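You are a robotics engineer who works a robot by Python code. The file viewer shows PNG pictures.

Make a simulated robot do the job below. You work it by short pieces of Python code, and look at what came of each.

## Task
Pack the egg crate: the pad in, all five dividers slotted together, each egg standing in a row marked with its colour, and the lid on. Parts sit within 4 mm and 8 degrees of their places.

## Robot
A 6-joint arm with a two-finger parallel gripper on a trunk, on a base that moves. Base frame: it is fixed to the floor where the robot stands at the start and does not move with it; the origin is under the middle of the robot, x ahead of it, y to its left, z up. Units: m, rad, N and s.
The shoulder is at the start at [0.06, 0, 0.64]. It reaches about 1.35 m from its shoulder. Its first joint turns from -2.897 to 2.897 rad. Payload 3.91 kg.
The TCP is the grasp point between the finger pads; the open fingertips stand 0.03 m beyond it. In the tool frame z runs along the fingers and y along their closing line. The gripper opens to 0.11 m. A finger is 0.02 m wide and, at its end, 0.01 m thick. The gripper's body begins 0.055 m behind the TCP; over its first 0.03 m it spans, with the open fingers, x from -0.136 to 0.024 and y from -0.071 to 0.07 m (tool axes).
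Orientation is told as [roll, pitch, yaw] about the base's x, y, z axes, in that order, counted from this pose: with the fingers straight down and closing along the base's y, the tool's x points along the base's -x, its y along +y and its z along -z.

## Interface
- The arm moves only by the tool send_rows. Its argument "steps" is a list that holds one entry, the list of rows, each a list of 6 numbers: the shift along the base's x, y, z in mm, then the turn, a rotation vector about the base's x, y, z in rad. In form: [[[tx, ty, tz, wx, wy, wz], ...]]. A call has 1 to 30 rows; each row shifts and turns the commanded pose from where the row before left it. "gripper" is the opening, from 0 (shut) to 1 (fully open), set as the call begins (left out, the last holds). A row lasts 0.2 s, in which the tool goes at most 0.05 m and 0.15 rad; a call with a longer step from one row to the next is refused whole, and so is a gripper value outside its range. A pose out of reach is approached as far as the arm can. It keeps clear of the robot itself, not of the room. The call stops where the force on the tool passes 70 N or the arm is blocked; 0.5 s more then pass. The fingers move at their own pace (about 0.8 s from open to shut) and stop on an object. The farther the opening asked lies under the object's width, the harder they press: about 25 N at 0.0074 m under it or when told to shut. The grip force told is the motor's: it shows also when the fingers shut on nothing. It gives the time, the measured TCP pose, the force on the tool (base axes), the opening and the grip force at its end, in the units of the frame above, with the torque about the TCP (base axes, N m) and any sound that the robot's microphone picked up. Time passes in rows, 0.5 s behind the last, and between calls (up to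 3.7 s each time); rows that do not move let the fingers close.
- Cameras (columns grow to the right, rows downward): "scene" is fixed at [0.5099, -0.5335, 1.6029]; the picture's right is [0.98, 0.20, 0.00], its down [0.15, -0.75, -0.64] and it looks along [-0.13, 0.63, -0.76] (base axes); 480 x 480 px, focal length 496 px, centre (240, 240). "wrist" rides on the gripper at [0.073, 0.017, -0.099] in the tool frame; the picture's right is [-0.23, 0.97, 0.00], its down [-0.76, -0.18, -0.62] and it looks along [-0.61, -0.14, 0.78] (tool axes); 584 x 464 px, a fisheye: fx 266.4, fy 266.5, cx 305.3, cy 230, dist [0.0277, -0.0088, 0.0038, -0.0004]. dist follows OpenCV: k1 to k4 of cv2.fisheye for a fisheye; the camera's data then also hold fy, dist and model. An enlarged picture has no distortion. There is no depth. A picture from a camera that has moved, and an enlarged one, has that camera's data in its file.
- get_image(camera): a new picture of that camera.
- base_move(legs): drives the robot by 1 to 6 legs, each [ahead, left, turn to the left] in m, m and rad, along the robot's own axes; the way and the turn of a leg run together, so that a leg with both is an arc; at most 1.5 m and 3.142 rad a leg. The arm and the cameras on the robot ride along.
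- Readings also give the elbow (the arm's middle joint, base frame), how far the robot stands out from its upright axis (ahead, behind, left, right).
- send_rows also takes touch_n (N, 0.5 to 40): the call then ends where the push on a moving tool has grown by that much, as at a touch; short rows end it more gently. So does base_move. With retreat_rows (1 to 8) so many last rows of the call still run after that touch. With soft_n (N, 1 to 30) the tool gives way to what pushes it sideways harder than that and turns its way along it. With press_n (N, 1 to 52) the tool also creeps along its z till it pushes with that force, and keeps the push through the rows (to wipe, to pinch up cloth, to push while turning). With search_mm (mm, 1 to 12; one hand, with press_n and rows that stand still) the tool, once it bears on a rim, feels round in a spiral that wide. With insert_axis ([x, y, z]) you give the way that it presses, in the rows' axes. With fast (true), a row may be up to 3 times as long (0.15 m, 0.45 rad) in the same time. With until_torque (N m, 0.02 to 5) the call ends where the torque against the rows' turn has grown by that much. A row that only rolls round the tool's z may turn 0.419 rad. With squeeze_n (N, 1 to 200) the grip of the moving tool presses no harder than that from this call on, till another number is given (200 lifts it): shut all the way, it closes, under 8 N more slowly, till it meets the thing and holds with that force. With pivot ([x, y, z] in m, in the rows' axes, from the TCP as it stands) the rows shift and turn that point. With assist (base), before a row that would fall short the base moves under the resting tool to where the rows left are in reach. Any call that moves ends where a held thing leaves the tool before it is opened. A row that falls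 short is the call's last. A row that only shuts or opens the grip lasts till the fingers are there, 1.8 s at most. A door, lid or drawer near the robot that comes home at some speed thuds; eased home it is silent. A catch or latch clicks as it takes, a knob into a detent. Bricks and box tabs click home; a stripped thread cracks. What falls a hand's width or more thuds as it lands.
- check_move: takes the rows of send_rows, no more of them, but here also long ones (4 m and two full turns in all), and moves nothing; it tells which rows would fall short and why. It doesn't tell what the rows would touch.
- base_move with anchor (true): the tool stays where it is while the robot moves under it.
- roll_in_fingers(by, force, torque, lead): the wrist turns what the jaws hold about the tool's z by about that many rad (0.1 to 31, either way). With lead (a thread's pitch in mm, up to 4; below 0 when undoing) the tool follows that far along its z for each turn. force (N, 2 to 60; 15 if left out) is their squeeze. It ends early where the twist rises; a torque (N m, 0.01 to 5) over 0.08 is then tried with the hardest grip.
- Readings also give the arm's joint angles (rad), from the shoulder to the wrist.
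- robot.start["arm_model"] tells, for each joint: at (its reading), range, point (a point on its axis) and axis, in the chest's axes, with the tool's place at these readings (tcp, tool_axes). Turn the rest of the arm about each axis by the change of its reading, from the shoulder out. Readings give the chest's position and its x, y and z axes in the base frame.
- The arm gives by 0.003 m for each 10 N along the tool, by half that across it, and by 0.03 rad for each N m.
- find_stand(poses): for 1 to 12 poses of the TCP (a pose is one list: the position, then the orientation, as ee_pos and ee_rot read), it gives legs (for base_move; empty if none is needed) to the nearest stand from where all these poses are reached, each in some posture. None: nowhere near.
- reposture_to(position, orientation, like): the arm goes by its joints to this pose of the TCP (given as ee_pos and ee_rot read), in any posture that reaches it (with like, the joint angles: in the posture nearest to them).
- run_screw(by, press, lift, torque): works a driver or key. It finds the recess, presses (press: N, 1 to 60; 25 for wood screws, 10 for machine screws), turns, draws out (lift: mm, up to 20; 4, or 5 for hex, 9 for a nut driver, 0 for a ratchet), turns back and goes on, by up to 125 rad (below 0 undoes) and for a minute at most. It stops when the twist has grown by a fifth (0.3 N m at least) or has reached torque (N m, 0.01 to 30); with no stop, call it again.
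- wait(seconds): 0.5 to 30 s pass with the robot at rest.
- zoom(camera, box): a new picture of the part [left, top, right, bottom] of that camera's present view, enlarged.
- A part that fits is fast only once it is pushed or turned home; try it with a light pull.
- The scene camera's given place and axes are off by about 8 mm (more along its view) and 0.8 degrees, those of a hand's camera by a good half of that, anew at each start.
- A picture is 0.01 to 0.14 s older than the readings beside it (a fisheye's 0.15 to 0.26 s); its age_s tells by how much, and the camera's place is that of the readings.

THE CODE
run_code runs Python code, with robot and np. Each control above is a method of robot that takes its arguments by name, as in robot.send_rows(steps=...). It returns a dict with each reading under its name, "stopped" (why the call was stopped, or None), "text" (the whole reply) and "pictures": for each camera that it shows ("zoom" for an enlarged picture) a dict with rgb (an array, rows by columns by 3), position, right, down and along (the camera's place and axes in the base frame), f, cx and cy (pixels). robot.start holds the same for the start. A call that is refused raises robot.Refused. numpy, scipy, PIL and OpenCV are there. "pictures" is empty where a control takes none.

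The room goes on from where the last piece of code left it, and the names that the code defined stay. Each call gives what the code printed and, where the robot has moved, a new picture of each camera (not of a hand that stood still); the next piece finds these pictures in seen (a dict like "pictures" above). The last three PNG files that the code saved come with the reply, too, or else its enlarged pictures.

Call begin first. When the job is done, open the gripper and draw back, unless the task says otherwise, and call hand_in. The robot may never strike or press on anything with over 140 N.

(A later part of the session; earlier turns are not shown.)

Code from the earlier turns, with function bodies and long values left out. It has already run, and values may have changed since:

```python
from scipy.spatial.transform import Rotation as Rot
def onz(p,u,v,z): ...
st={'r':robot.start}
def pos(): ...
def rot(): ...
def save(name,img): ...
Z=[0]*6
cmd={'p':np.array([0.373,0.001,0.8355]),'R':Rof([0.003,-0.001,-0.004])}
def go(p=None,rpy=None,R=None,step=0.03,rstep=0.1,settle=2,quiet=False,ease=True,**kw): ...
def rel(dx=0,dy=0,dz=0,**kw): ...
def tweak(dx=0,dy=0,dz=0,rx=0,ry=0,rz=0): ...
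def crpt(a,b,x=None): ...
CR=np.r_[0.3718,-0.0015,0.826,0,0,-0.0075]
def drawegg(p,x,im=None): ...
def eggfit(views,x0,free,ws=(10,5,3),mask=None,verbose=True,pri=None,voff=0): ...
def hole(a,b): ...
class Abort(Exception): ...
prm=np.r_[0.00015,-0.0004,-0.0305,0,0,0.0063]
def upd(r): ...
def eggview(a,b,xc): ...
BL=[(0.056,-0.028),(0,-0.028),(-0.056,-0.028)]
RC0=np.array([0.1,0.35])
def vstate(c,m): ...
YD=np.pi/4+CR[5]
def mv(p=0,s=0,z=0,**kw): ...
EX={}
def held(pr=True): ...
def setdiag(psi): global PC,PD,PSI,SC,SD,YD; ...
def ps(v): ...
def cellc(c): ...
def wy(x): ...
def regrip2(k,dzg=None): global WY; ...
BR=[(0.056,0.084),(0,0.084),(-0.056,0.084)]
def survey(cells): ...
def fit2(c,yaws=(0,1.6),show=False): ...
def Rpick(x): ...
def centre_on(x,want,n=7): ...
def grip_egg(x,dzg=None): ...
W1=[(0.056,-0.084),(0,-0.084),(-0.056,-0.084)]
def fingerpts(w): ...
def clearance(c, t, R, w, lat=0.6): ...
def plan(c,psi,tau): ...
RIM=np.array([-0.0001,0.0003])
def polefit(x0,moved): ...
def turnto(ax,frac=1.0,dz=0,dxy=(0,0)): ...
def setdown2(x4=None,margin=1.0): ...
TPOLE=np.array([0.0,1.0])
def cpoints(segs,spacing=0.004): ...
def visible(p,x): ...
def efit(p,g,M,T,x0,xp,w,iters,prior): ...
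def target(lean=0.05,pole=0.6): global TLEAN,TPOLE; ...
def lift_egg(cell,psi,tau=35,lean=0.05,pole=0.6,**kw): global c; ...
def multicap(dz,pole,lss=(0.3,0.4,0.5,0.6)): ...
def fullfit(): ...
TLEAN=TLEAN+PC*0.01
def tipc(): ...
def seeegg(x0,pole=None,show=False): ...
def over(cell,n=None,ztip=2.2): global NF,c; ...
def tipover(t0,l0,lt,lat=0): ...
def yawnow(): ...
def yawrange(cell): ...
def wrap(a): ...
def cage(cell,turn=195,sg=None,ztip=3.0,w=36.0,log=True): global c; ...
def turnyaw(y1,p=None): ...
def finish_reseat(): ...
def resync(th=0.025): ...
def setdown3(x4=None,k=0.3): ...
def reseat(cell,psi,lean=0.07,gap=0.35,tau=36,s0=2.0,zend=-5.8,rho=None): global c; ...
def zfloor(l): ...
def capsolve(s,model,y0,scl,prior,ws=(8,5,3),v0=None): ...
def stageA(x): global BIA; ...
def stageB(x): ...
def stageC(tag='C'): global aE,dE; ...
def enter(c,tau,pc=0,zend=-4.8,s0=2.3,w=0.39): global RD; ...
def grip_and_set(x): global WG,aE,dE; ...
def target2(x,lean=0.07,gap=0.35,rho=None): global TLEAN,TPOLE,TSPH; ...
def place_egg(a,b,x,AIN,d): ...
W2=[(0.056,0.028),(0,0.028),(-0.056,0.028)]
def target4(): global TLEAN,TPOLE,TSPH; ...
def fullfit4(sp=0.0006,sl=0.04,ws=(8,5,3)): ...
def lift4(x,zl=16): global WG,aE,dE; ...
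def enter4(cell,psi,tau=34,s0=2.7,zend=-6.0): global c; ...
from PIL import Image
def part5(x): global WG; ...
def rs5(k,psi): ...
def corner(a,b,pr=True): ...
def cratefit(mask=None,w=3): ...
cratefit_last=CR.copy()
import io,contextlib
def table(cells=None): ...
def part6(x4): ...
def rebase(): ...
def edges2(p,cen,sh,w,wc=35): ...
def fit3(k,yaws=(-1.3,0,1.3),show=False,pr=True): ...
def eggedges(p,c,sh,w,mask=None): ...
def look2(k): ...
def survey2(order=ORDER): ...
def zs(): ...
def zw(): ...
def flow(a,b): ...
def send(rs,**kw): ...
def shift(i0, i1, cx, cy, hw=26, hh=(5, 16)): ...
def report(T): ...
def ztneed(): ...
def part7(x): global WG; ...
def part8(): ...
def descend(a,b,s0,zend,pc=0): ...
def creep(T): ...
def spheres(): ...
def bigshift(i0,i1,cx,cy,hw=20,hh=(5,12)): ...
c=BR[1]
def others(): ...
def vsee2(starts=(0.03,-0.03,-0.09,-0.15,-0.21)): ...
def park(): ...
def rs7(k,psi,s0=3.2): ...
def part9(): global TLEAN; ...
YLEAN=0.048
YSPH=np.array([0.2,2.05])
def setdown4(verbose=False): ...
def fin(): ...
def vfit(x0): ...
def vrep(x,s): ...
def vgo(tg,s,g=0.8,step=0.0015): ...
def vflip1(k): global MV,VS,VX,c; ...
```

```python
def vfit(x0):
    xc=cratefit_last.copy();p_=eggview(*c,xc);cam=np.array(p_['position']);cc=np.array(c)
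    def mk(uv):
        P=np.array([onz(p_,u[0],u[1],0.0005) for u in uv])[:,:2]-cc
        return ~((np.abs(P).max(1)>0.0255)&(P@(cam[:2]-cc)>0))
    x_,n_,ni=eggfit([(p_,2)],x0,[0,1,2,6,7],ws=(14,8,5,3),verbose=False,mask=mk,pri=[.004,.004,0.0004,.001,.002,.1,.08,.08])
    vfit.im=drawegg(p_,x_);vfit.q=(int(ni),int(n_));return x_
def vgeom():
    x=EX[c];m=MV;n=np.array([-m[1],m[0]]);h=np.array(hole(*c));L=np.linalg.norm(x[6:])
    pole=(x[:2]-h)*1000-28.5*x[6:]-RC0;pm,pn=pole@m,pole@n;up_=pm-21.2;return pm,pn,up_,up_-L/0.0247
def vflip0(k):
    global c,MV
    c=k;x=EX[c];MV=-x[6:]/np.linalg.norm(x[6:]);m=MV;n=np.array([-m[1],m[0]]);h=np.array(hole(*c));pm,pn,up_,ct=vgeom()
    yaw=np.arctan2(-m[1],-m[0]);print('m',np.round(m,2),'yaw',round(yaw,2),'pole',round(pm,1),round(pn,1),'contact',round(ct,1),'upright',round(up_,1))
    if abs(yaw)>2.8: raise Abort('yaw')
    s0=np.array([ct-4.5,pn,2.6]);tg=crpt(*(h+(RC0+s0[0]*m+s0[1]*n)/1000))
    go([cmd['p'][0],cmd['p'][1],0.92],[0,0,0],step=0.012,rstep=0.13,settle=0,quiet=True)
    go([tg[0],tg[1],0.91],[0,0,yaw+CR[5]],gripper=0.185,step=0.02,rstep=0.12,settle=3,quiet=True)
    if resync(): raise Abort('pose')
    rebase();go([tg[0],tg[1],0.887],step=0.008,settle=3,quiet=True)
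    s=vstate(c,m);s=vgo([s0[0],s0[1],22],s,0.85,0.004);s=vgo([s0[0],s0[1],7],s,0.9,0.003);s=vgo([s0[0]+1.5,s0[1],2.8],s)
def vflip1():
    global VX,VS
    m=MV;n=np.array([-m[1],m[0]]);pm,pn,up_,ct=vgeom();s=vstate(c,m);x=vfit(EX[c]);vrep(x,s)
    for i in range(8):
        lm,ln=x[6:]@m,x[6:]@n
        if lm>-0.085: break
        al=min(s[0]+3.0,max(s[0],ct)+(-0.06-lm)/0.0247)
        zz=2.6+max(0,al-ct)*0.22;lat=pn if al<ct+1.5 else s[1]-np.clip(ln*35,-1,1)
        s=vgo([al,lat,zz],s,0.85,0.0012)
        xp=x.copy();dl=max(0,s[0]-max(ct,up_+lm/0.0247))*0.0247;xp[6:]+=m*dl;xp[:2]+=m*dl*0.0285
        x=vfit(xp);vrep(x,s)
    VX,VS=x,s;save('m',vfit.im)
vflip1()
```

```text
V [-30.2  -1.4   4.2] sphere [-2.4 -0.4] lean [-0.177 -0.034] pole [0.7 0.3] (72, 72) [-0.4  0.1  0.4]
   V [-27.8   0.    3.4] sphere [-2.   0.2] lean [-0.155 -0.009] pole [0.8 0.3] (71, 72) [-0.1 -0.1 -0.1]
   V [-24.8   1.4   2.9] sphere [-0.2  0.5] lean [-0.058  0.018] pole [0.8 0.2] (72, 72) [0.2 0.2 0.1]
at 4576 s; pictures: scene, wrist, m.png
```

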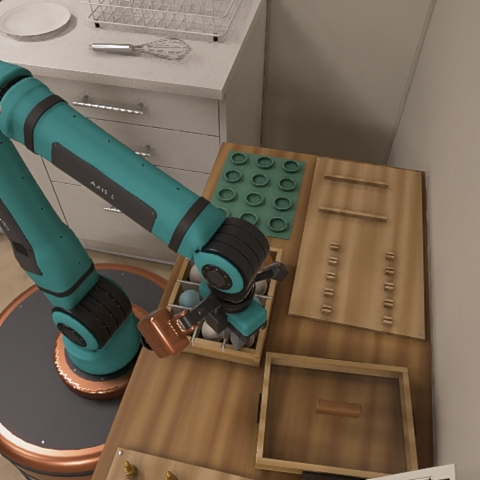

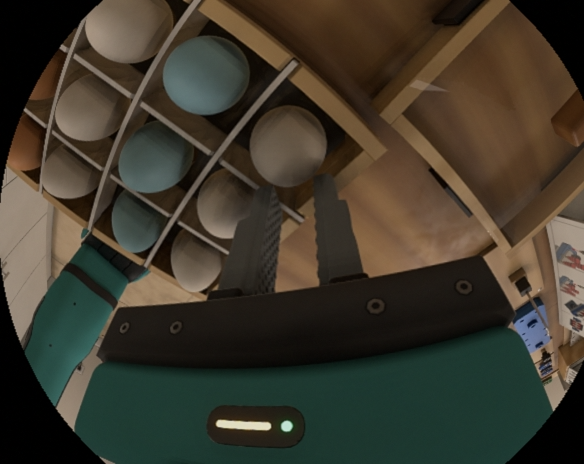

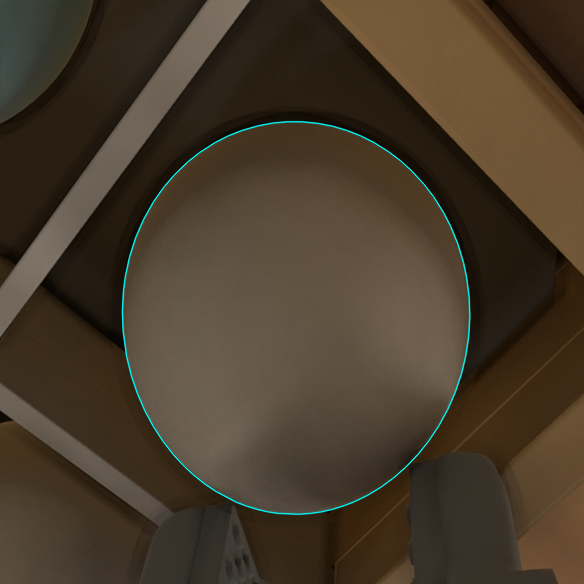

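```python
def vflip2():
    global VX,VS
    m=MV;n=np.array([-m[1],m[0]]);x,s=VX,VS;h=np.array(hole(*c))
    for i in range(5):
        lm,ln=x[6:]@m,x[6:]@n
        if abs(ln)<0.012 or lm>-0.02: break
        w=Rot.from_euler('z',CR[5]).apply(np.r_[-n*np.clip(ln*38*0.5,-0.7,0.7)-m*0.1,0]);tweak(*w)
        s=vstate(c,m);x=vfit(x);vrep(x,s)
    lm=x[6:]@m;pm=((x[:2]-h)*1000-28.5*x[6:]-RC0)@m
    if lm<0.02:
        d=-lm/0.028+np.clip((2.0-pm)/18/0.028*0.75,1.3,2.0);w=Rot.from_euler('z',CR[5]).apply(np.r_[m*d,0.25*d])
        send([list(w/2)+[0,0,0]]*2+[Z]*2);s=vstate(c,m)
        xp=x.copy();dl=(2.0-pm)/18-lm;xp[6:]+=m*dl;xp[:2]+=m*dl*0.0285
        x=vfit(xp);print('   pushed',round(d,1));vrep(x,s)
    VX,VS=x,s;save('m',vfit.im)
def vflip3():
    w=Rot.from_euler('z',CR[5]).apply(np.r_[-MV,0])
    rel(*(w*2.5+[0,0,1]),step=0.001,ease=False,quiet=True,settle=0);rel(*(w*1.5+[0,0,24]),step=0.004,quiet=True,settle=0)
    go([cmd['p'][0],cmd['p'][1],0.92],step=0.012,quiet=True,settle=0)
    go([crpt(*c)[0],crpt(*c)[1],0.92],[0,0,0],step=0.012,rstep=0.13,quiet=True,settle=2);rebase()
    EX[c]=VX.copy();look2(c);x=EX[c];print('   sphere',np.round((x[:2]-hole(*c))*1000-10.5*x[6:],1),'pole',np.round((x[:2]-hole(*c))*1000-28.5*x[6:],1));park()
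vflip2()
if VX[6:]@MV>0.02: vflip3()
```

```text
V [-24.4   0.5   2.9] sphere [0.1 0.1] lean [-0.042 -0.01 ] pole [0.8 0.3] (71, 72) [-0.1  0.   0.1]
   pushed 3.2
   V [-22.4   0.    3.3] sphere [1.5 0.2] lean [ 0.03  -0.006] pole [1.  0.3] (72, 72) [-0.  -0.3  0.2]
(0.056, -0.084) off [1.5 1.8] 2.3 lean [0.046 0.062] deg 4.4 (was 4.7 ) dil 0.6 dz [-0.  -0.1] inl 144 144
   sphere [1.1 1.6] pole [0.3 0.5]
   creep px [-0.1, -0.0, -0.0, 0.0, 0.0, -0.0, 0.0, -0.0, 0.0, 0.9, -0.0, -0.1] median 0.0 crate [ 0. -0.]
at 4597 s; pictures: scene, wrist, m.png
```

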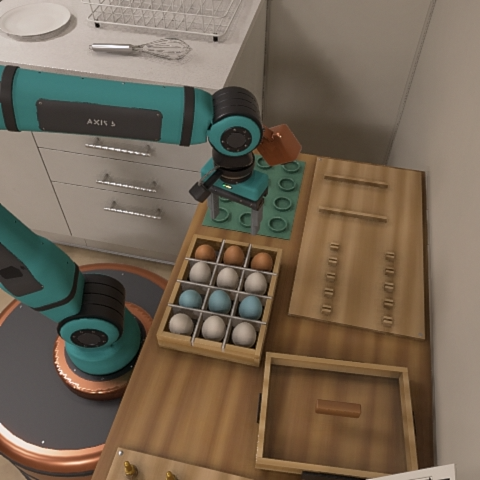

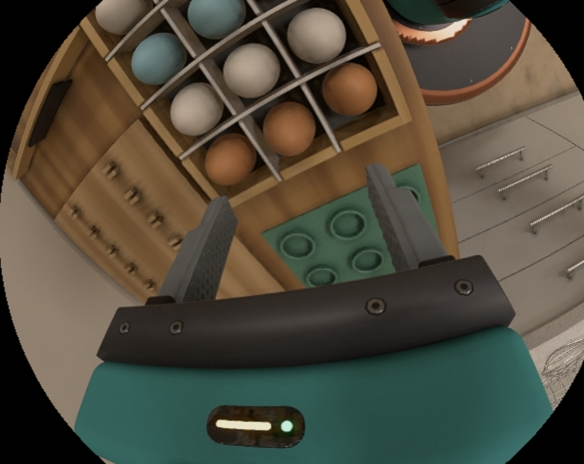

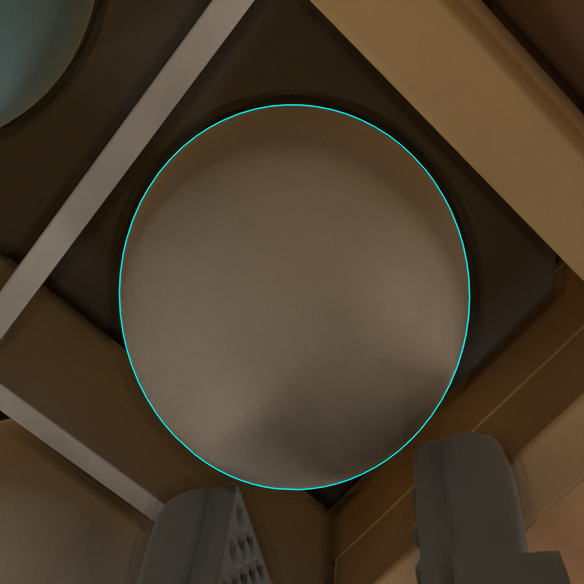

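```python
MODE=['y']
def target4():
    global TLEAN,TPOLE,TSPH
    if MODE[0]=='y': TLEAN=np.array([0.0,YLEAN]);TSPH=YSPH.copy()
    else: TLEAN=0.065*SC;TSPH=RC0+0.95*SC
    TPOLE=TSPH-18*TLEAN
def part9():
    e,ax=held(False);zt,gap,w=ztneed()
    r=turnto(ax,1.0,dz=zt+2.5-e[2],dxy=np.clip((TSPH+10.5*TLEAN-e[:2])*0.7,-2.5,2.5))
    if r['stopped']: print('   touch in lowering');rel(dz=1.5,step=0.001,ease=False,settle=3,quiet=True)
    setdown4()
    with contextlib.redirect_stdout(io.StringIO()): finish_reseat()
    rebase();look2(c);x=EX[c];print('   sphere',np.round((x[:2]-hole(*c))*1000-10.5*x[6:],1),'pole',np.round((x[:2]-hole(*c))*1000-28.5*x[6:],1))
MODE[0]='s'
look2(W1[2]);rs7(W1[2],45)
look2(BL[2]);rs7(BL[2],45)
```

```text
(-0.056, -0.084) off [-2.7 -3.9] 4.8 lean [-0.142 -0.153] deg 12.0 (was 12.2 ) dil 0.6 dz [-0.9 -1.4] inl 135 143
== (-0.056, -0.084) 45
section [-0.9  4.9] lean [-0.01  0.21]
   corner p,s,z [-0.2  9.6 31.3] crate [ 0.3715 -0.003   0.8259 -0.0051]
   A bias p,z [-0.38  0.55] (26, 31)
   in [[-0.7, 3.4, 1.2], [0.4, 3.5, -1.8], [0.9, 2.6, -5.7, 'S', [-0.7, -0.2, -0.5]]] 0.0434
   B sphere [0.49 1.92] was [-0.47  1.91] lean [0.044 0.229] was [-0.008  0.209] (21, 29)
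   w 0.0373 0.0373 5.5 [-0.41, -0.09, -0.58]
   full: shift p,s,z [0.4  0.94 0.48] lean change p,s [-0.038  0.014] inl 64 70
   full: shift p,s,z [0.   0.02 0.02] lean change p,s [0.001 0.001] inl 64 70
   zt 4.1 gap 0.2 tries 3 off xy [-0.06  0.08] z 4.4 lean [-0.047 -0.048]
(-0.056, -0.084) off [-2.5 -3.6] 4.4 lean [-0.114 -0.119] deg 9.4 (was 9.5 ) dil 0.5 dz [ 0.  -1.4] inl 133 139
   sphere [-1.2 -1.4] pole [0.8 0.7]
   creep px [-0.0, -0.0, -0.0, 0.0, 0.0, 0.0, 0.0, 0.0, 0.0, 0.1, 0.0, -0.1] median 0.0 crate [ 0. -0.]
(-0.056, -0.028) off [-1.3 -5.5] 5.7 lean [-0.017 -0.245] deg 14.1 (was 14.4 ) dil 0.0 dz [ 0.7 -0.9] inl 132 135
== (-0.056, -0.028) 45
section [-4.2  5.3] lean [-0.16  0.19]
   corner p,s,z [-4.1  7.8 30. ] crate [ 0.3702 -0.0031  0.8257 -0.0041]
   A bias p,z [-0.51  0.23] (29, 31)
   in [[-1.8, 4.0, 1.3], [-2.1, 3.8, -2.7, 'S', [0.4, -0.4, -0.3]], [-2.1, 4.0, -2.5, 'S', [0.7, 0.7, 0.2]], [-2.6, 3.8, -3.2, 'S', [0.4, 0.5, 1.2]], [-1.9, 3.9, -3.4, 'S', [-0.1, 0.9, 0.2]], [-1.8, 3.9, -3.5, 'S', [0.2, -0.3, -0.6]]] 0.0392
Traceback (most recent call last):
  File "code267", line 16, in <module>
    look2(BL[2]);rs7(BL[2],45)
                 ~~~^^^^^^^^^^
  File "code258", line 15, in rs7
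    enter4(k,np.radians(psi),s0=s0);part7(EX[c]);park()
    ~~~~~~^^^^^^^^^^^^^^^^^^^^^^^^^
  File "code199", line 30, in enter4
    if q[2]>-5.2: raise Abort('shallow')
                  ^^^^^^^^^^^^^^^^^^^^^^
Abort: shallow
at 4684 s; pictures: scene, wrist, m.png
```

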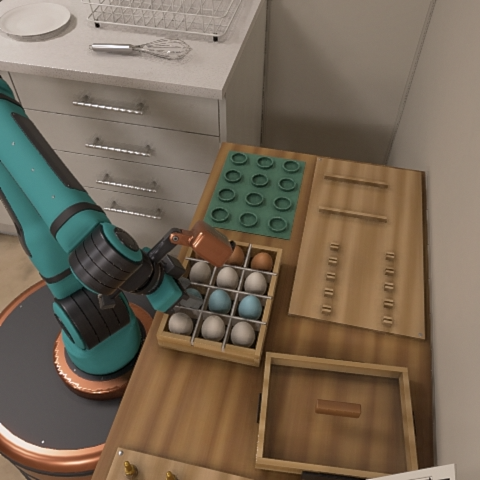

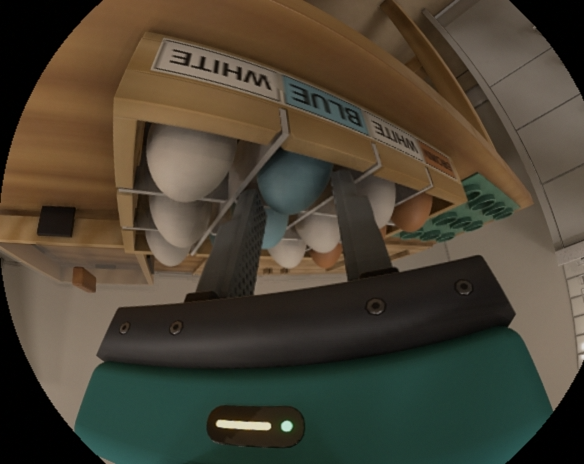

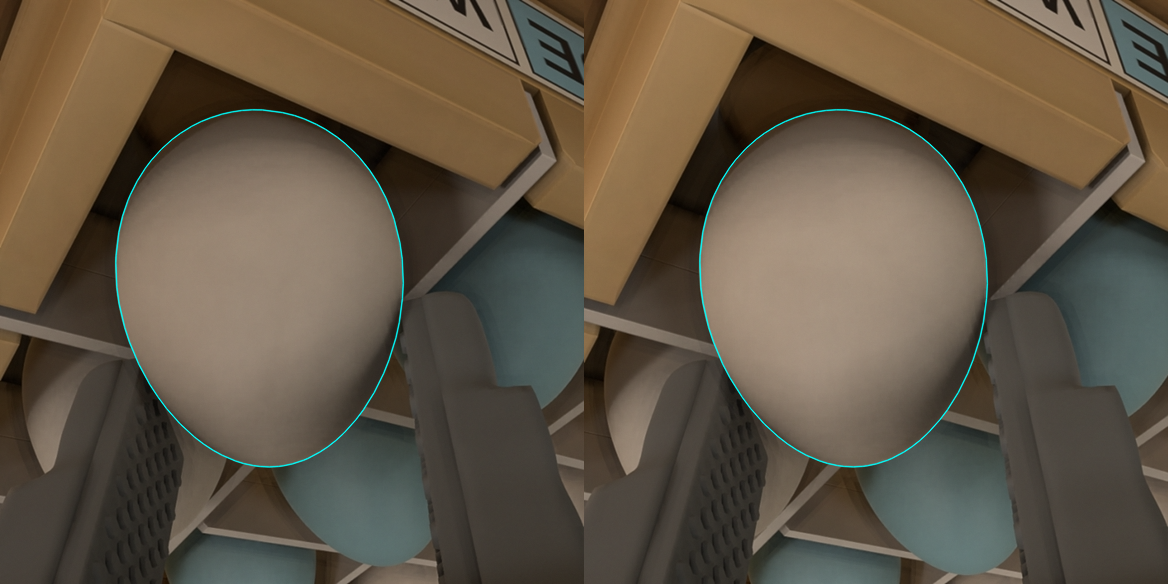

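```python
q=corner(*cellc(c))
r=mv(-q[0]*0.8,(3.0-q[1])*0.8,0.3,step=0.0008,touch_n=2.8,ease=False,settle=2,quiet=True);q=corner(*cellc(c));print(r['stopped'] and 'S',r['contact_force'])
for i in range(4):
    dz=max(-2.2,(-6-q[2])*0.9) if abs(q[0])<1.1 else 0
    r=mv(-q[0]*0.6,(3.0-q[1])*0.5,dz,step=0.0011,touch_n=2.3,ease=False,settle=1,quiet=True);q=corner(*cellc(c));print(r['stopped'] and 'S',r['contact_force'])
    if q[2]<-5.4: break
if q[2]<-5.2: part7(EX[c]);park()
```

```text
corner p,s,z [-1.8  3.9 -3.5] crate [ 0.3692 -0.004   0.8271 -0.0045]
   corner p,s,z [-0.1  3.4 -3.2] crate [ 0.3693 -0.004   0.8256 -0.0031]
None [0.7, -1.2, 1.4]
   corner p,s,z [-0.5  3.2 -4.1] crate [ 0.3691 -0.0033  0.8259 -0.0027]
None [0.9, -1.2, 1.6]
   corner p,s,z [-0.8  3.3 -5.1] crate [ 0.3683 -0.0032  0.8277 -0.0042]
S [0.4, -0.3, 0.4]
   corner p,s,z [-1.1  3.6 -5.5] crate [ 0.3699 -0.0034  0.8274 -0.0039]
None [0.2, 0.4, 0.6]
   B sphere [1.14 1.27] was [-1.14  2.1 ] lean [-0.043  0.136] was [-0.161  0.185] (9, 23)
   w 0.0382 0.0382 4.4 [-0.19, -0.29, -0.81]
   full: shift p,s,z [ 0.39 -1.21 -2.03] lean change p,s [-0.203  0.11 ] inl 55 63
   full: shift p,s,z [-0.   -0.04  0.02] lean change p,s [ 0.002 -0.   ] inl 55 64
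   zt 8.3 gap 8.7 tries 9 off xy [0.06 0.07] z 8.4 lean [-0.049 -0.049]
(-0.056, -0.028) off [-2.4 -2.7] 3.7 lean [-0.068 -0.078] deg 5.9 (was 6.6 ) dil 0.4 dz [ 0.  -2.3] inl 131 144
   sphere [-1.4 -1. ] pole [-0.2  0.4]
   creep px [1.3, -1.1, -0.1, 2.8, 2.9, 1.0, 1.9, -0.4, 2.2, 4.2, 0.8, 3.2] median 1.6 crate [ 0.  -0.1]
at 4725 s; pictures: scene, wrist, m.png
```

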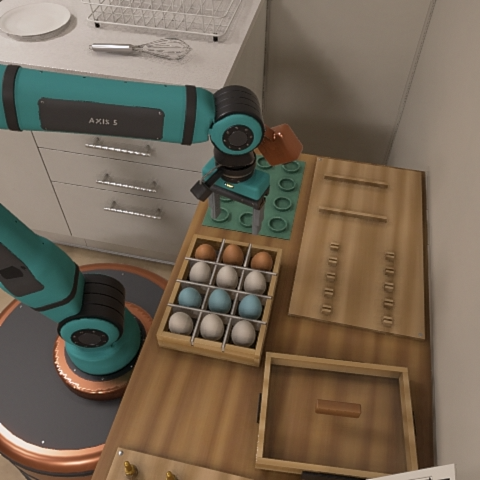

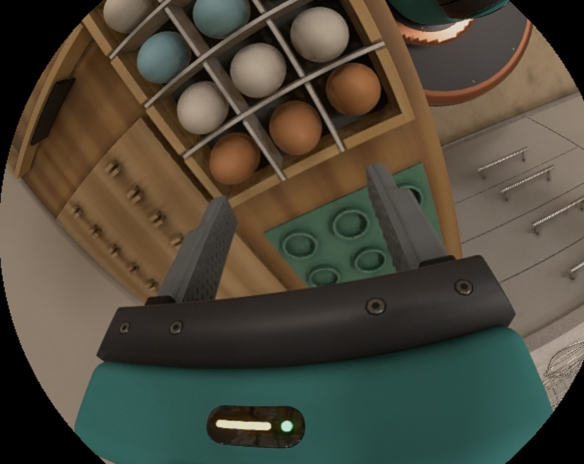

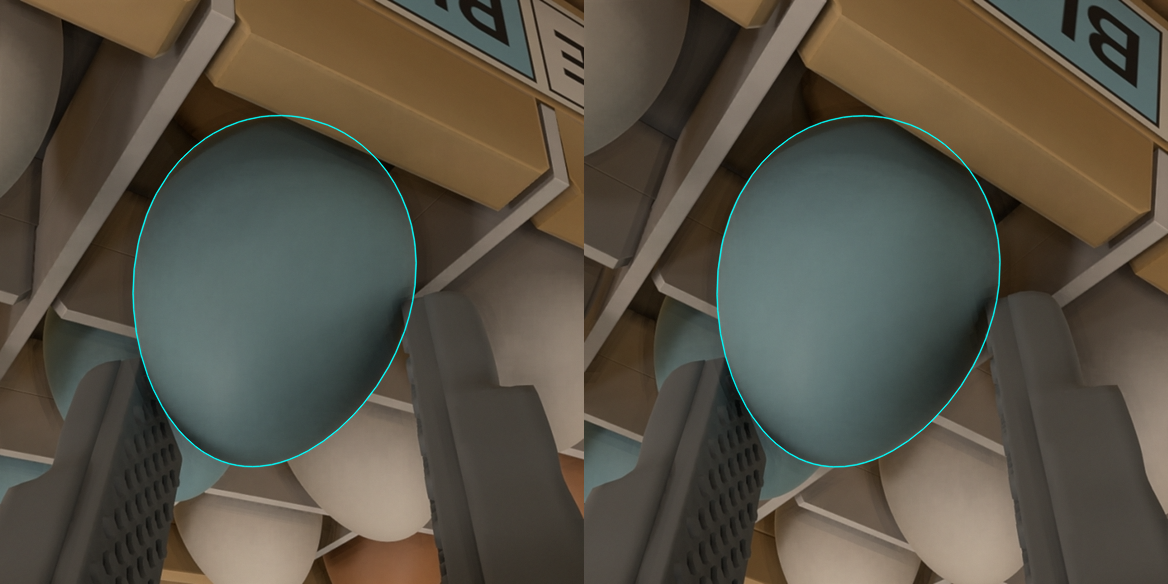

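```python
survey2();spheres()
```

```text
6.6 -> (0.056, 0.084) off [2.6 0.6] 2.6 lean [ 0.158 -0.031] deg 9.2 (was 9.8 ) dil 0.7 dz [ 0.6 -0.4] inl 142 144
 4.3 -> (0, 0.084) off [-2.1  4.4] 4.8 lean [-0.052  0.162] deg 9.8 (was 9.9 ) dil 0.7 dz [ 0.8 -0.6] inl 134 139
 6.4 -> (-0.056, 0.084) off [-2.2 -3.5] 4.1 lean [-0.022 -0.227] deg 13.1 (was 13.5 ) dil 0.7 dz [0.6 0. ] inl 126 143
 5.2 -> (0.056, 0.028) off [-1.2  4.3] 4.5 lean [-0.02   0.185] deg 10.6 (was 10.6 ) dil 0.9 dz [-0.6 -1.4] inl 140 144
 3.9 -> (0, 0.028) off [-0.4  4.6] 4.7 lean [-0.015  0.2  ] deg 11.5 (was 11.4 ) dil 1.5 dz [-1.1 -2.1] inl 134 142
10.0 -> (-0.056, 0.028) off [1.4 3.3] 3.6 lean [0.072 0.238] deg 14.3 (was 14.3 ) dil 0.5 dz [-0.3 -0.4] inl 141 144
 8.8 -> (0.056, -0.028) off [1.  4.4] 4.5 lean [0.042 0.222] deg 13.0 (was 12.8 ) dil 0.3 dz [-0.3 -1.3] inl 138 144
 7.9 -> (0, -0.028) off [-2.   4.6] 5.0 lean [-0.084  0.195] deg 12.2 (was 12.2 ) dil 1.0 dz [-1.3 -1.4] inl 135 144
 5.9 -> (-0.056, -0.028) off [-2.2 -2.7] 3.5 lean [-0.073 -0.081] deg 6.3 (was 7.0 ) dil 0.6 dz [-0.1 -2.7] inl 130 144
 4.4 -> (0.056, -0.084) off [0.2 4.7] 4.7 lean [-0.019  0.156] deg 9.0 (was 8.8 ) dil 0.9 dz [-1.7 -1.9] inl 143 144
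 5.0 -> (0, -0.084) off [-3.   4.7] 5.5 lean [-0.062  0.188] deg 11.3 (was 11.4 ) dil 0.2 dz [0.4 0.1] inl 135 137
 9.4 -> (-0.056, -0.084) off [-3.8 -1.9] 4.3 lean [-0.163 -0.074] deg 10.3 (was 10.4 ) dil 1.2 dz [-1.9 -1. ] inl 134 141
spheres [[1.7, 1.4], [-0.7, 3.4], [-1.2, -0.2], [-0.5, 2.8], [0.3, 3.3], [1.2, 1.7], [0.9, 2.6], [-0.8, 3.2], [-1.1, -0.9], [0.5, 3.6], [-2.2, 3.4], [-2.0, -0.2]]
less 2.0 along lean [[-0.3, 1.8], [-0.1, 1.5], [-1.0, 1.8], [-0.3, 0.8], [0.4, 1.3], [0.7, -0.2], [0.5, 0.6], [-0.0, 1.4], [0.2, 0.6], [0.8, 1.6], [-1.6, 1.5], [-0.2, 0.6]] mean [-0.07  1.11]
at 4779 s; pictures: scene, wrist, m.png
```

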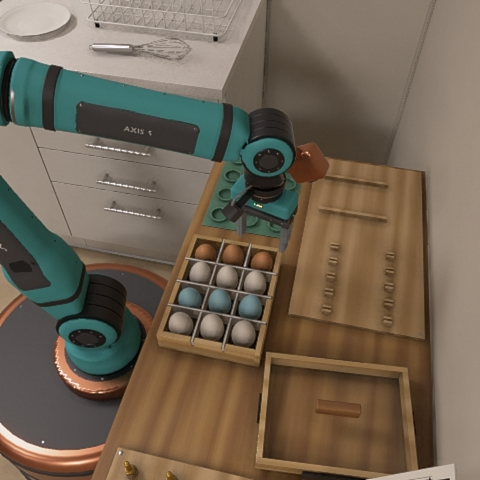

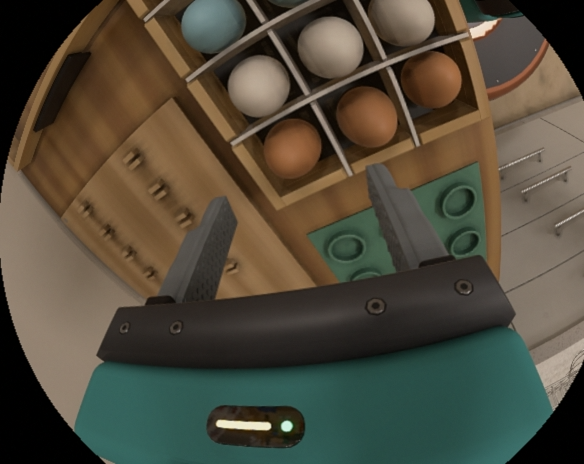

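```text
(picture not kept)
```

```python
prm[0]-=0.0002;prm[1]+=0.0013;RC0=np.zeros(2);RIM=np.zeros(2);print(prm)
def target4():
    global TLEAN,TPOLE,TSPH
    if MODE[0]=='direct': TLEAN=0.056*SC;TSPH=1.7*SC
    else: TLEAN=0.068*SC;TSPH=1.2*SC
    TPOLE=TSPH-18*TLEAN
def backout():
    send([[0,0,1.5,0,0,0],[0,0,2,0,0,0],[0,0,3,0,0,0],[0,0,4,0,0,0],[0,0,5,0,0,0]],gripper=0.395)
    rel(dz=40,step=0.01,settle=0,quiet=True)
    go([crpt(*c)[0],crpt(*c)[1],0.925],[0,0,YD*0.6],step=0.015,rstep=0.12,settle=2,quiet=True);resync();rebase();look2(c);park()
MODE[0]='direct'
for k_,p_ in ((BR[2],45),(BR[0],135)):
    try: rs7(k_,p_)
    except Abort as e_:
        print('ABORT',e_)
        if str(e_)=='shallow': backout()
        break
```

```text
[-0.0006  0.0006 -0.0319  0.      0.      0.004 ]
== (-0.056, 0.084) 45
section [-2.5  4.9] lean [-0.15  0.18]
   corner p,s,z [-1.1  7.2 32.2] crate [ 0.3705 -0.003   0.8242 -0.0032]
   A bias p,z [-0.22  0.47] (26, 32)
!! ['out of reach, approached as far as the arm can: row 1 (row 1: joint 3 at its end (1 is at the shoulder); short by 0.004 m and 0.0 rad)']
   in [[-0.3, 3.4, 0.8], [-1.5, 2.7, -2.1], [-1.3, 3.0, -3.9], [-1.3, 2.5, -4.5], [-0.0, 2.3, -4.2], [-0.0, 2.3, -4.0]] 0.0398
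ABORT shallow
(-0.056, 0.084) off [-2.  -3.5] 4.0 lean [-0.008 -0.238] deg 13.7 (was 14.0 ) dil 0.6 dz [1.  0.1] inl 133 144
   creep px [-0.0, 0.0, 0.0, 0.0, -0.0, 0.0, 0.0, -0.0, 0.1, 0.0, 0.1, -0.0] median 0.0 crate [0. 0.]
at 4814 s; pictures: scene, wrist, 6551_zoom.png, 6554_zoom.png, 6556_zoom.png
```

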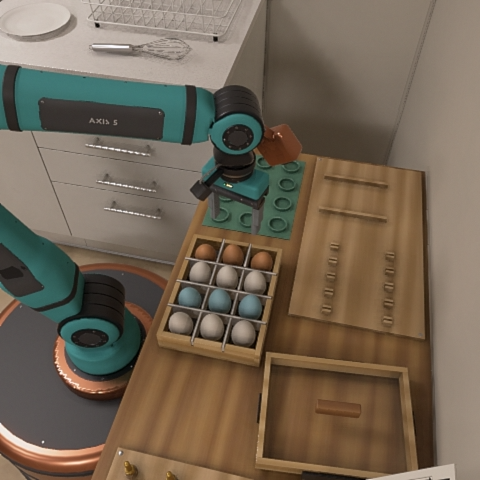

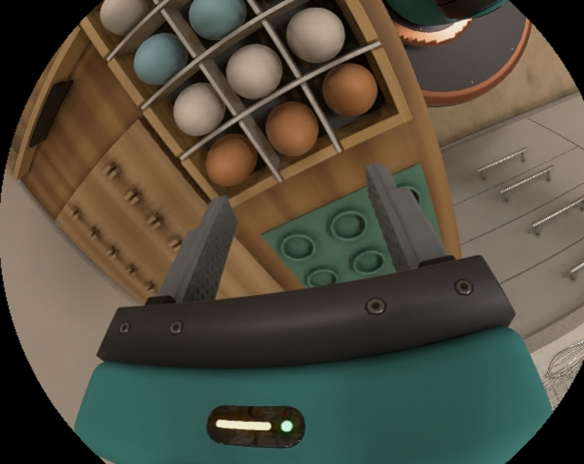

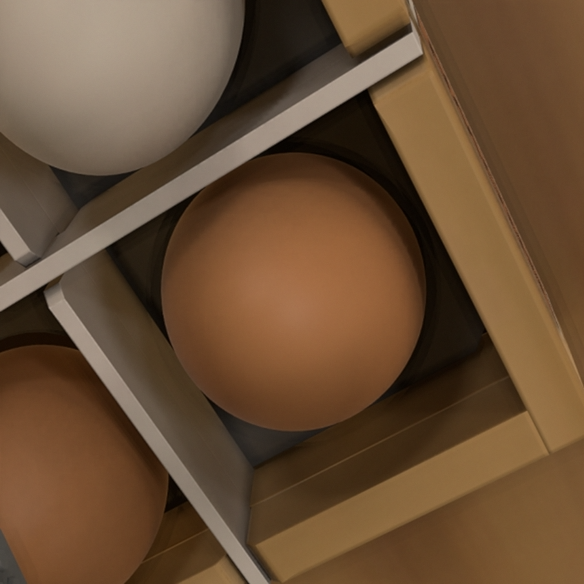

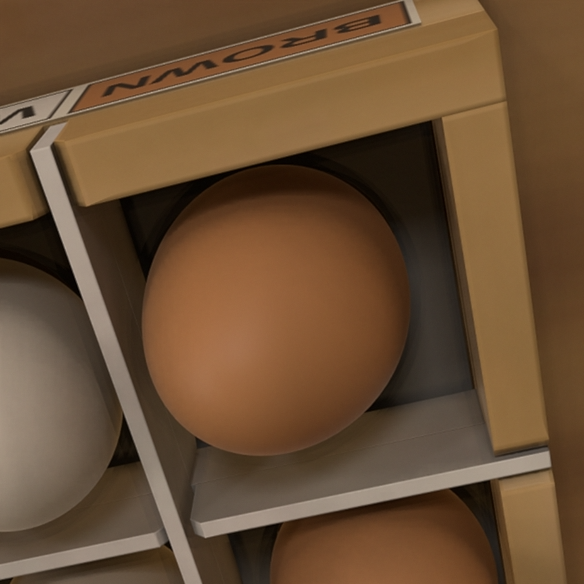

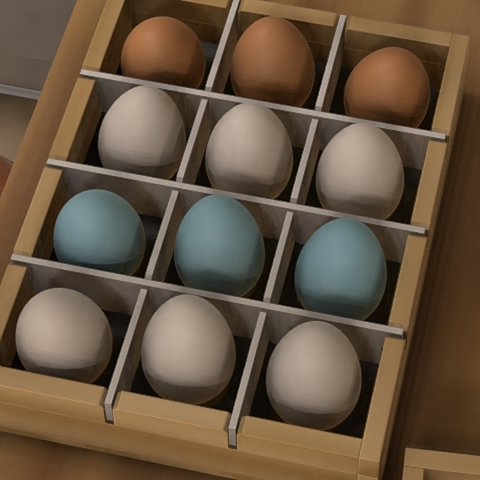

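```python
go([0.43,0.0,0.95],[0,0,0],step=0.02,rstep=0.13,settle=2,quiet=True)
r=upd(robot.base_move(legs=[[-0.05,0,0]]));print(r['text'][:700])
cmd['p']=pos();cmd['R']=rot()
go([0.40,0.0,0.93],[0,0,0],step=0.02,settle=4,gripper=0.7)
print(cratefit(),cratefit.q,cratefit.all)
```

```text
t: 4818.5
ee_pos: [0.3801, -0.0004, 0.9486]
ee_rot: [-0.001, 0.009, -0.011]
contact_force: [0.2, 0.2, 0.0]
wrist_torque: [0.0, -0.01, -0.01]
grip_width: 0.0766
finger_force: 0.2
joint angles: [0.0, -0.38, 0.0, 2.131, -0.002, 1.4, 0.009]
elbow: [-0.1641, -0.0012, 1.209]
robot x, y, heading: [-0.0498, 0.0041, -0.002]
stands out: [0.568, 0.305, 0.305, 0.305]
chest position: [0.0106, -0.0013, 0.6399]
chest axes: [[1.0, -0.0018, -0.0017], [0.0018, 1.0, 0.0], [0.0017, 0.0, 1.0]]
t 4819.8 cmd [0.4  0.   0.93] err [-2.1 -1.6 -0.8] rot [0.0, 0.0, -0.001] F [0.0, 0.24, 0.29] T [0.0, 0.03, 0.0] w 0.0766 ff 0.0  
[ 0.3704 -0.0024  0.8257 -0.0044 -0.007  -0.0063] (651, 674) [([0.3, 1.7, -0.3], 651), ([0.3, 1.7, -0.3], 647), ([0.3, 1.7, -0.3], 645), ([0.3, 1.7, -0.3], 650)]
at 4820 s; pictures: scene, wrist
```

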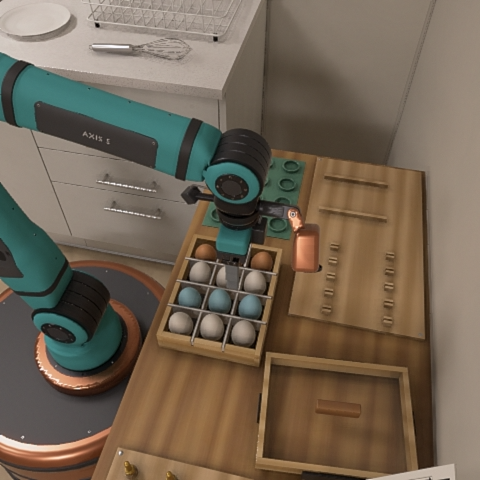

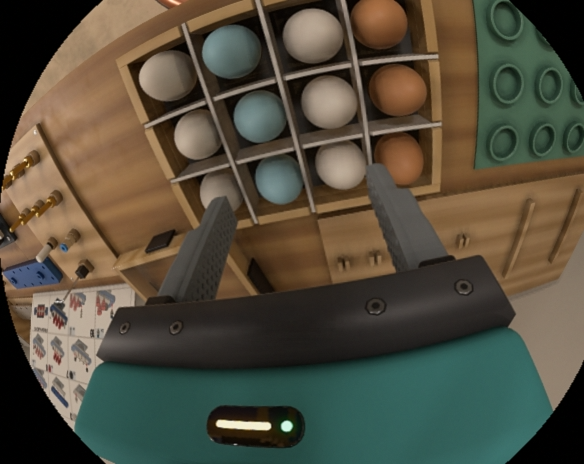

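```python
rebase();park()
def runlist(L):
    for k_,p_,md in L:
        MODE[0]=md
        try: rs7(k_,p_)
        except Abort as e_:
            print('ABORT',e_)
            if str(e_)=='shallow': backout()
            break
    Image.new('RGB',(8,8)).save('m.png')
runlist([(BR[2],45,'direct'),(BR[0],135,'direct')])
```

```text
creep px [0.0, -0.0, 0.0, 0.0, -0.1, 0.0, -0.1, -0.1, 0.0, 0.0, 0.1, -0.0] median 0.0 crate [0. 0.]
== (-0.056, 0.084) 45
section [-2.7  4.8] lean [-0.16  0.17]
   corner p,s,z [-0.3  6.9 33.7] crate [ 0.372  -0.0028  0.8253 -0.0057]
   A bias p,z [-0.18  0.56] (26, 31)
   in [[-0.7, 3.1, 2.1], [-0.7, 2.9, -1.3], [-0.7, 2.7, -5.6]] 0.0432
   B sphere [0.56 1.82] was [-0.26  1.62] lean [-0.121  0.193] was [-0.162  0.174] (29, 31)
   w 0.039 0.0364 4.3 [-0.03, 0.16, -0.38]
   full: shift p,s,z [ 0.29  1.06 -2.01] lean change p,s [0.092 0.041] inl 58 68
   full: shift p,s,z [-0.08 -0.16 -0.16] lean change p,s [-0.003 -0.008] inl 60 70
   zt 2.5 gap 6.1 tries 12 off xy [0.14 0.26] z 3.0 lean [-0.042 -0.043]
(-0.056, 0.084) off [-3.4 -2.1] 4.0 lean [-0.083 -0.072] deg 6.3 (was 5.8 ) dil 0.7 dz [ 1.3 -0.1] inl 125 141
   sphere [-1.6 -1.7] pole [-0.1 -0.4]
   creep px [0.0, 0.0, 0.0, 0.0, -0.0, 0.0, -0.1, -0.0, 2.0, 0.1, 0.1, -0.0] median 0.0 crate [0. 0.]
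== (0.056, 0.084) 135
section [-1.8  2.1] lean [-0.09  0.13]
   corner p,s,z [ 3.3  1.2 30.5] crate [ 0.3709 -0.0031  0.8253 -0.0046]
   A bias p,z [0.28 0.67] (16, 28)
   in [[-0.2, 2.8, 1.0], [0.5, 3.2, -2.0], [-0.1, 3.8, -5.8, 'S', [0.1, 1.0, -0.1]]] 0.043
   B sphere [-1.23  1.48] was [-1.4   1.28] lean [-0.076  0.154] was [-0.09   0.133] (20, 31)
   w 0.0373 0.0373 6.3 [-0.06, 0.24, -0.06]
   full: shift p,s,z [0.13 0.16 0.19] lean change p,s [-0.001  0.012] inl 63 72
   full: shift p,s,z [-0.02 -0.01  0.  ] lean change p,s [0.001 0.002] inl 61 70
   zt 4.6 gap 7.7 tries 4 off xy [-0.26  0.01] z 5.2 lean [ 0.038 -0.038]
(0.056, 0.084) off [-1.3 -2.4] 2.7 lean [-0.036 -0.093] deg 5.7 (was 5.6 ) dil 0.6 dz [1.  0.1] inl 128 144
   sphere [ 0.  -2.2] pole [ 0.7 -0.5]
   creep px [0.2, 0.0, 0.0, 0.0, -0.0, 0.0, -0.1, -0.0, 0.0, 0.1, 0.1, -0.0] median 0.0 crate [0. 0.]
at 4934 s; pictures: scene, wrist, m.png
```

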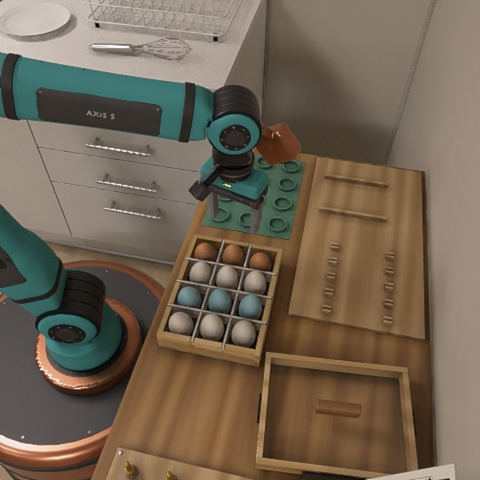

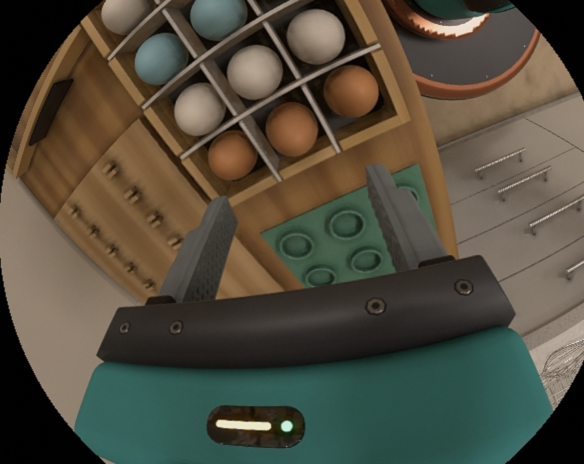

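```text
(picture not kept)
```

```python
runlist([(W2[2],-135,'s'),(BL[0],-135,'s'),(W2[0],-45,'s')])
```

```text
== (-0.056, 0.028) -135
section [-1.5  4.9] lean [-0.12  0.22]
   corner p,s,z [-3.5 -3.  32.9] crate [ 0.3695 -0.0024  0.8262  0.0003]
   A bias p,z [0.25 0.42] (27, 31)
   in [[-0.5, 2.7, 1.6], [-0.7, 2.5, -1.2], [-0.3, 2.9, -5.3], [-0.2, 3.5, -6.5, 'S', [0.1, -0.1, 0.3]]] 0.039
   B sphere [0.92 0.9 ] was [0.71 1.34] lean [-0.102  0.189] was [-0.117  0.219] (20, 30)
   w 0.0381 0.0381 4.2 [0.17, -0.03, -0.46]
   full: shift p,s,z [0.22 1.05 0.84] lean change p,s [0.021 0.057] inl 66 71
   full: shift p,s,z [0.03 0.13 0.11] lean change p,s [0.003 0.004] inl 71 72
   zt 7.6 gap 7.1 tries 8 off xy [0.2  0.14] z 8.4 lean [0.046 0.041]
(-0.056, 0.028) off [0. 4.] 4.0 lean [0.022 0.151] deg 8.7 (was 8.9 ) dil 0.7 dz [ 0.1 -0.6] inl 142 144
   sphere [0.5 2.1] pole [ 0.1 -0.6]
   creep px [1.0, -0.0, 0.0, 0.1, -0.0, 1.0, -0.2, -0.0, 0.1, -0.1, 0.1, -0.1] median 0.0 crate [0. 0.]
== (0.056, -0.028) -135
section [-3.5  4.3] lean [-0.13  0.19]
   corner p,s,z [-1.3 -1.  33.7] crate [ 0.3681 -0.003   0.826  -0.0001]
   A bias p,z [0.71 0.48] (26, 31)
   in [[-1.0, 3.7, 1.0], [-0.0, 4.7, -2.3, 'S', [-0.1, 0.7, 0.4]], [-0.3, 4.0, -4.9, 'S', [-0.3, -0.1, 0.5]], [-0.4, 3.9, -5.2], [-0.1, 3.5, -5.8]] 0.0397
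   B sphere [1.34 1.21] was [-0.11  1.68] lean [-0.048  0.16 ] was [-0.127  0.187] (24, 30)
   w 0.0373 0.0373 5.9 [-0.09, 0.09, -0.29]
   full: shift p,s,z [ 0.1  -0.16 -0.02] lean change p,s [-0.024  0.031] inl 68 72
   full: shift p,s,z [0.02 0.01 0.04] lean change p,s [0.001 0.001] inl 66 72
   zt 5.1 gap 1.7 tries 8 off xy [ 0.28 -0.16] z 5.2 lean [0.047 0.049]
(0.056, -0.028) off [1.5 3.4] 3.7 lean [0.059 0.102] deg 6.8 (was 6.7 ) dil 0.9 dz [-0.9 -1.3] inl 144 144
   sphere [1.4 1.5] pole [ 0.3 -0.3]
   creep px [-0.1, -0.1, -0.1, 0.2, -0.0, 0.2, -0.8, -0.0, 0.1, -0.1, -0.0, -0.4] median -0.05 crate [ 0.  -0.1]
== (0.056, 0.028) -45
section [2.3 5. ] lean [0.12 0.14]
   corner p,s,z [-3.8  3.5 32.9] crate [ 0.37   -0.0024  0.8267 -0.0038]
   A bias p,z [-0.21  0.49] (22, 28)
   in [[0.3, 2.7, 1.6], [0.9, 3.5, -4.0], [0.2, 3.0, -4.1], [-0.5, 3.7, -5.7, 'S', [0.6, 0.3, 0.4]]] 0.0394
   B sphere [0.02 1.92] was [0.9  1.27] lean [0.086 0.186] was [0.117 0.144] (20, 31)
   w 0.0383 0.0383 5.1 [-0.28, -0.06, -0.81]
   full: shift p,s,z [-0.71 -0.28 -0.17] lean change p,s [ 0.068 -0.006] inl 70 71
   full: shift p,s,z [0.04 0.09 0.01] lean change p,s [-0.002 -0.001] inl 65 70
   zt 8.0 gap 2.1 tries 22 off xy [0.33 0.03] z 9.3 lean [-0.049  0.044]
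(0.056, 0.028) off [-1.5  2.9] 3.3 lean [-0.051  0.087] deg 5.8 (was 5.7 ) dil 0.4 dz [ 0.6 -0.2] inl 139 144
   sphere [-0.2  1.2] pole [ 0.7 -0.4]
   creep px [0.0, 0.0, 0.0, -0.5, -0.0, 0.0, 0.1, -0.1, -0.1, 0.1, 0.1, -0.1] median 0.0 crate [0. 0.]
at 5121 s; pictures: scene, wrist, m.png
```

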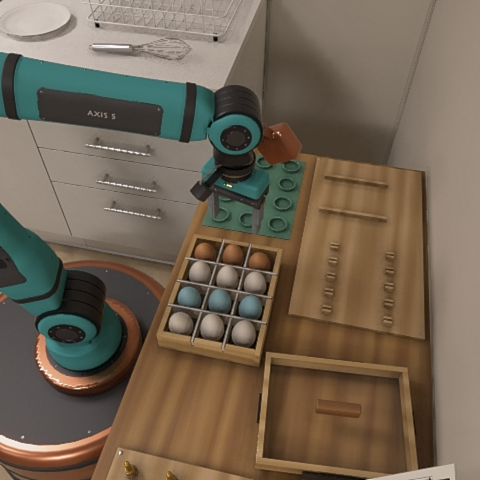

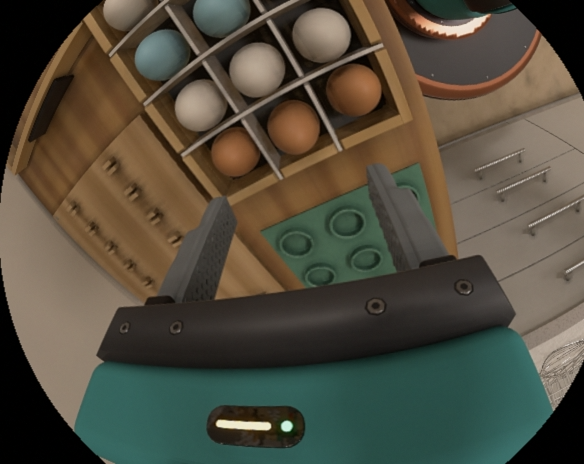

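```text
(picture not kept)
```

```python
runlist([(BL[1],-45,'s'),(W1[1],-45,'s'),(W2[1],-45,'s')])
```

```text
== (0, -0.028) -45
section [2.2 5.7] lean [0.08 0.2 ]
   corner p,s,z [-3.   3.7 32.9] crate [ 0.3701 -0.0037  0.8255 -0.0019]
   A bias p,z [-0.29  1.15] (12, 32)
   in [[0.5, 3.2, 1.0], [0.2, 4.3, -2.2], [-0.1, 3.6, -4.7], [0.3, 4.0, -6.3, 'S', [-0.6, -0.9, 2.1]]] 0.039
   B sphere [0.7  1.95] was [0.91 1.8 ] lean [0.084 0.237] was [0.078 0.198] (21, 31)
   w 0.0384 0.0384 5.8 [0.16, -0.08, -0.79]
   full: shift p,s,z [-0.31 -0.56 -0.47] lean change p,s [ 0.025 -0.008] inl 69 72
   full: shift p,s,z [ 0.02 -0.1  -0.15] lean change p,s [-0.004 -0.013] inl 59 69
   zt 7.2 gap 0.4 tries 2 off xy [-0.24  0.01] z 8.1 lean [-0.048  0.045]
(0, -0.028) off [-1.5  4. ] 4.3 lean [-0.032  0.127] deg 7.5 (was 7.6 ) dil 0.2 dz [-0.1  0.2] inl 136 143
   sphere [-0.7  2.1] pole [-0.1 -0.2]
   creep px [0.0, 0.0, 0.0, 0.0, -0.1, 0.0, 0.1, -1.0, 0.0, 0.1, 0.1, -0.1] median 0.0 crate [0. 0.]
== (0, -0.084) -45
section [2.1 6.7] lean [0.09 0.18]
   corner p,s,z [-3.5  3.  33. ] crate [ 0.3712 -0.0025  0.8266 -0.0004]
   A bias p,z [-0.01  0.65] (21, 25)
   in [[0.4, 3.1, 1.7], [-0.2, 3.2, -2.2], [-0.7, 3.2, -6.6, 'S', [0.5, -0.1, 0.7]]] 0.0389
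   B sphere [-1.23  2.64] was [0.06 2.92] lean [0.014 0.169] was [0.089 0.177] (11, 27)
   w 0.0379 0.0379 4.8 [-0.28, 0.18, -0.41]
   full: shift p,s,z [ 0.14  0.1  -0.28] lean change p,s [0.075 0.059] inl 57 69
   full: shift p,s,z [-0.    0.11  0.02] lean change p,s [-0.006  0.006] inl 60 71
   zt 6.4 gap 5.0 tries 6 off xy [ 0.05 -0.06] z 7.1 lean [-0.049  0.049]
(0, -0.084) off [-2.7  4.1] 4.9 lean [-0.103  0.145] deg 10.2 (was 10.2 ) dil 0.2 dz [ 0.2 -0.2] inl 133 138
   sphere [-1.3  2. ] pole [ 0.5 -0.6]
   creep px [-0.0, -0.0, -0.0, -0.0, -0.1, 0.0, -0.0, 0.7, 0.0, 0.0, -0.9, -0.0] median 0.0 crate [ 0. -0.]
== (0, 0.028) -45
section [3.6 4.3] lean [0.13 0.15]
   corner p,s,z [ 1.2  3.6 32.2] crate [ 0.3708 -0.0043  0.825  -0.0049]
   A bias p,z [0.24 1.13] (13, 27)
   in [[1.4, 3.4, 2.2], [0.9, 4.2, -1.1], [-0.2, 2.8, -5.4, 'S', [0.2, 0.4, -0.6]]] 0.0432
   B sphere [-0.04  1.5 ] was [1.73 1.03] lean [0.036 0.167] was [0.131 0.152] (10, 24)
   w 0.0376 0.0376 6.2 [-0.05, -0.24, -0.57]
   full: shift p,s,z [-0.12  1.38 -0.29] lean change p,s [ 0.12  -0.001] inl 51 70
   full: shift p,s,z [-0.01 -0.09  0.22] lean change p,s [0.003 0.03 ] inl 61 69
   zt 8.7 gap 0.2 tries 11 off xy [-0.3   0.05] z 9.3 lean [-0.048  0.044]
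(0, 0.028) off [0.2 4.5] 4.5 lean [0.02  0.204] deg 11.8 (was 11.7 ) dil 1.4 dz [-1.  -2.1] inl 139 140
   sphere [0.8 1.7] pole [ 0.4 -1.9]
   creep px [0.0, 0.0, 0.0, 0.0, -0.3, 0.0, -0.1, -0.2, -0.8, 0.0, 0.1, -0.0] median 0.0 crate [0. 0.]
at 5274 s; pictures: scene, wrist, m.png
```

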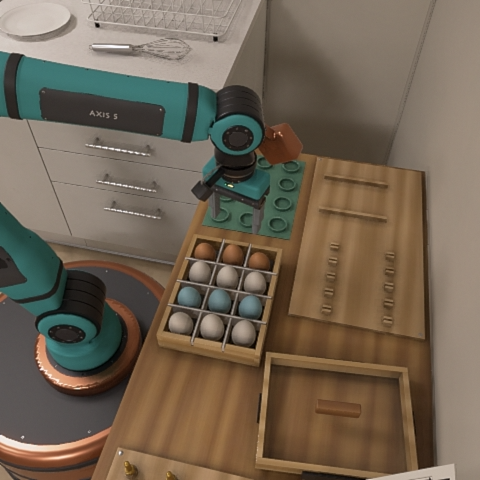

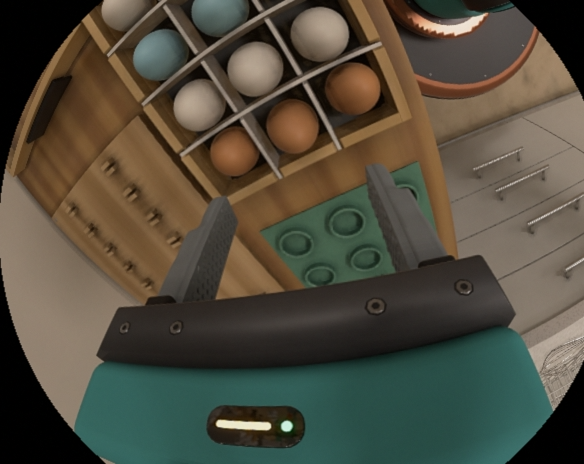

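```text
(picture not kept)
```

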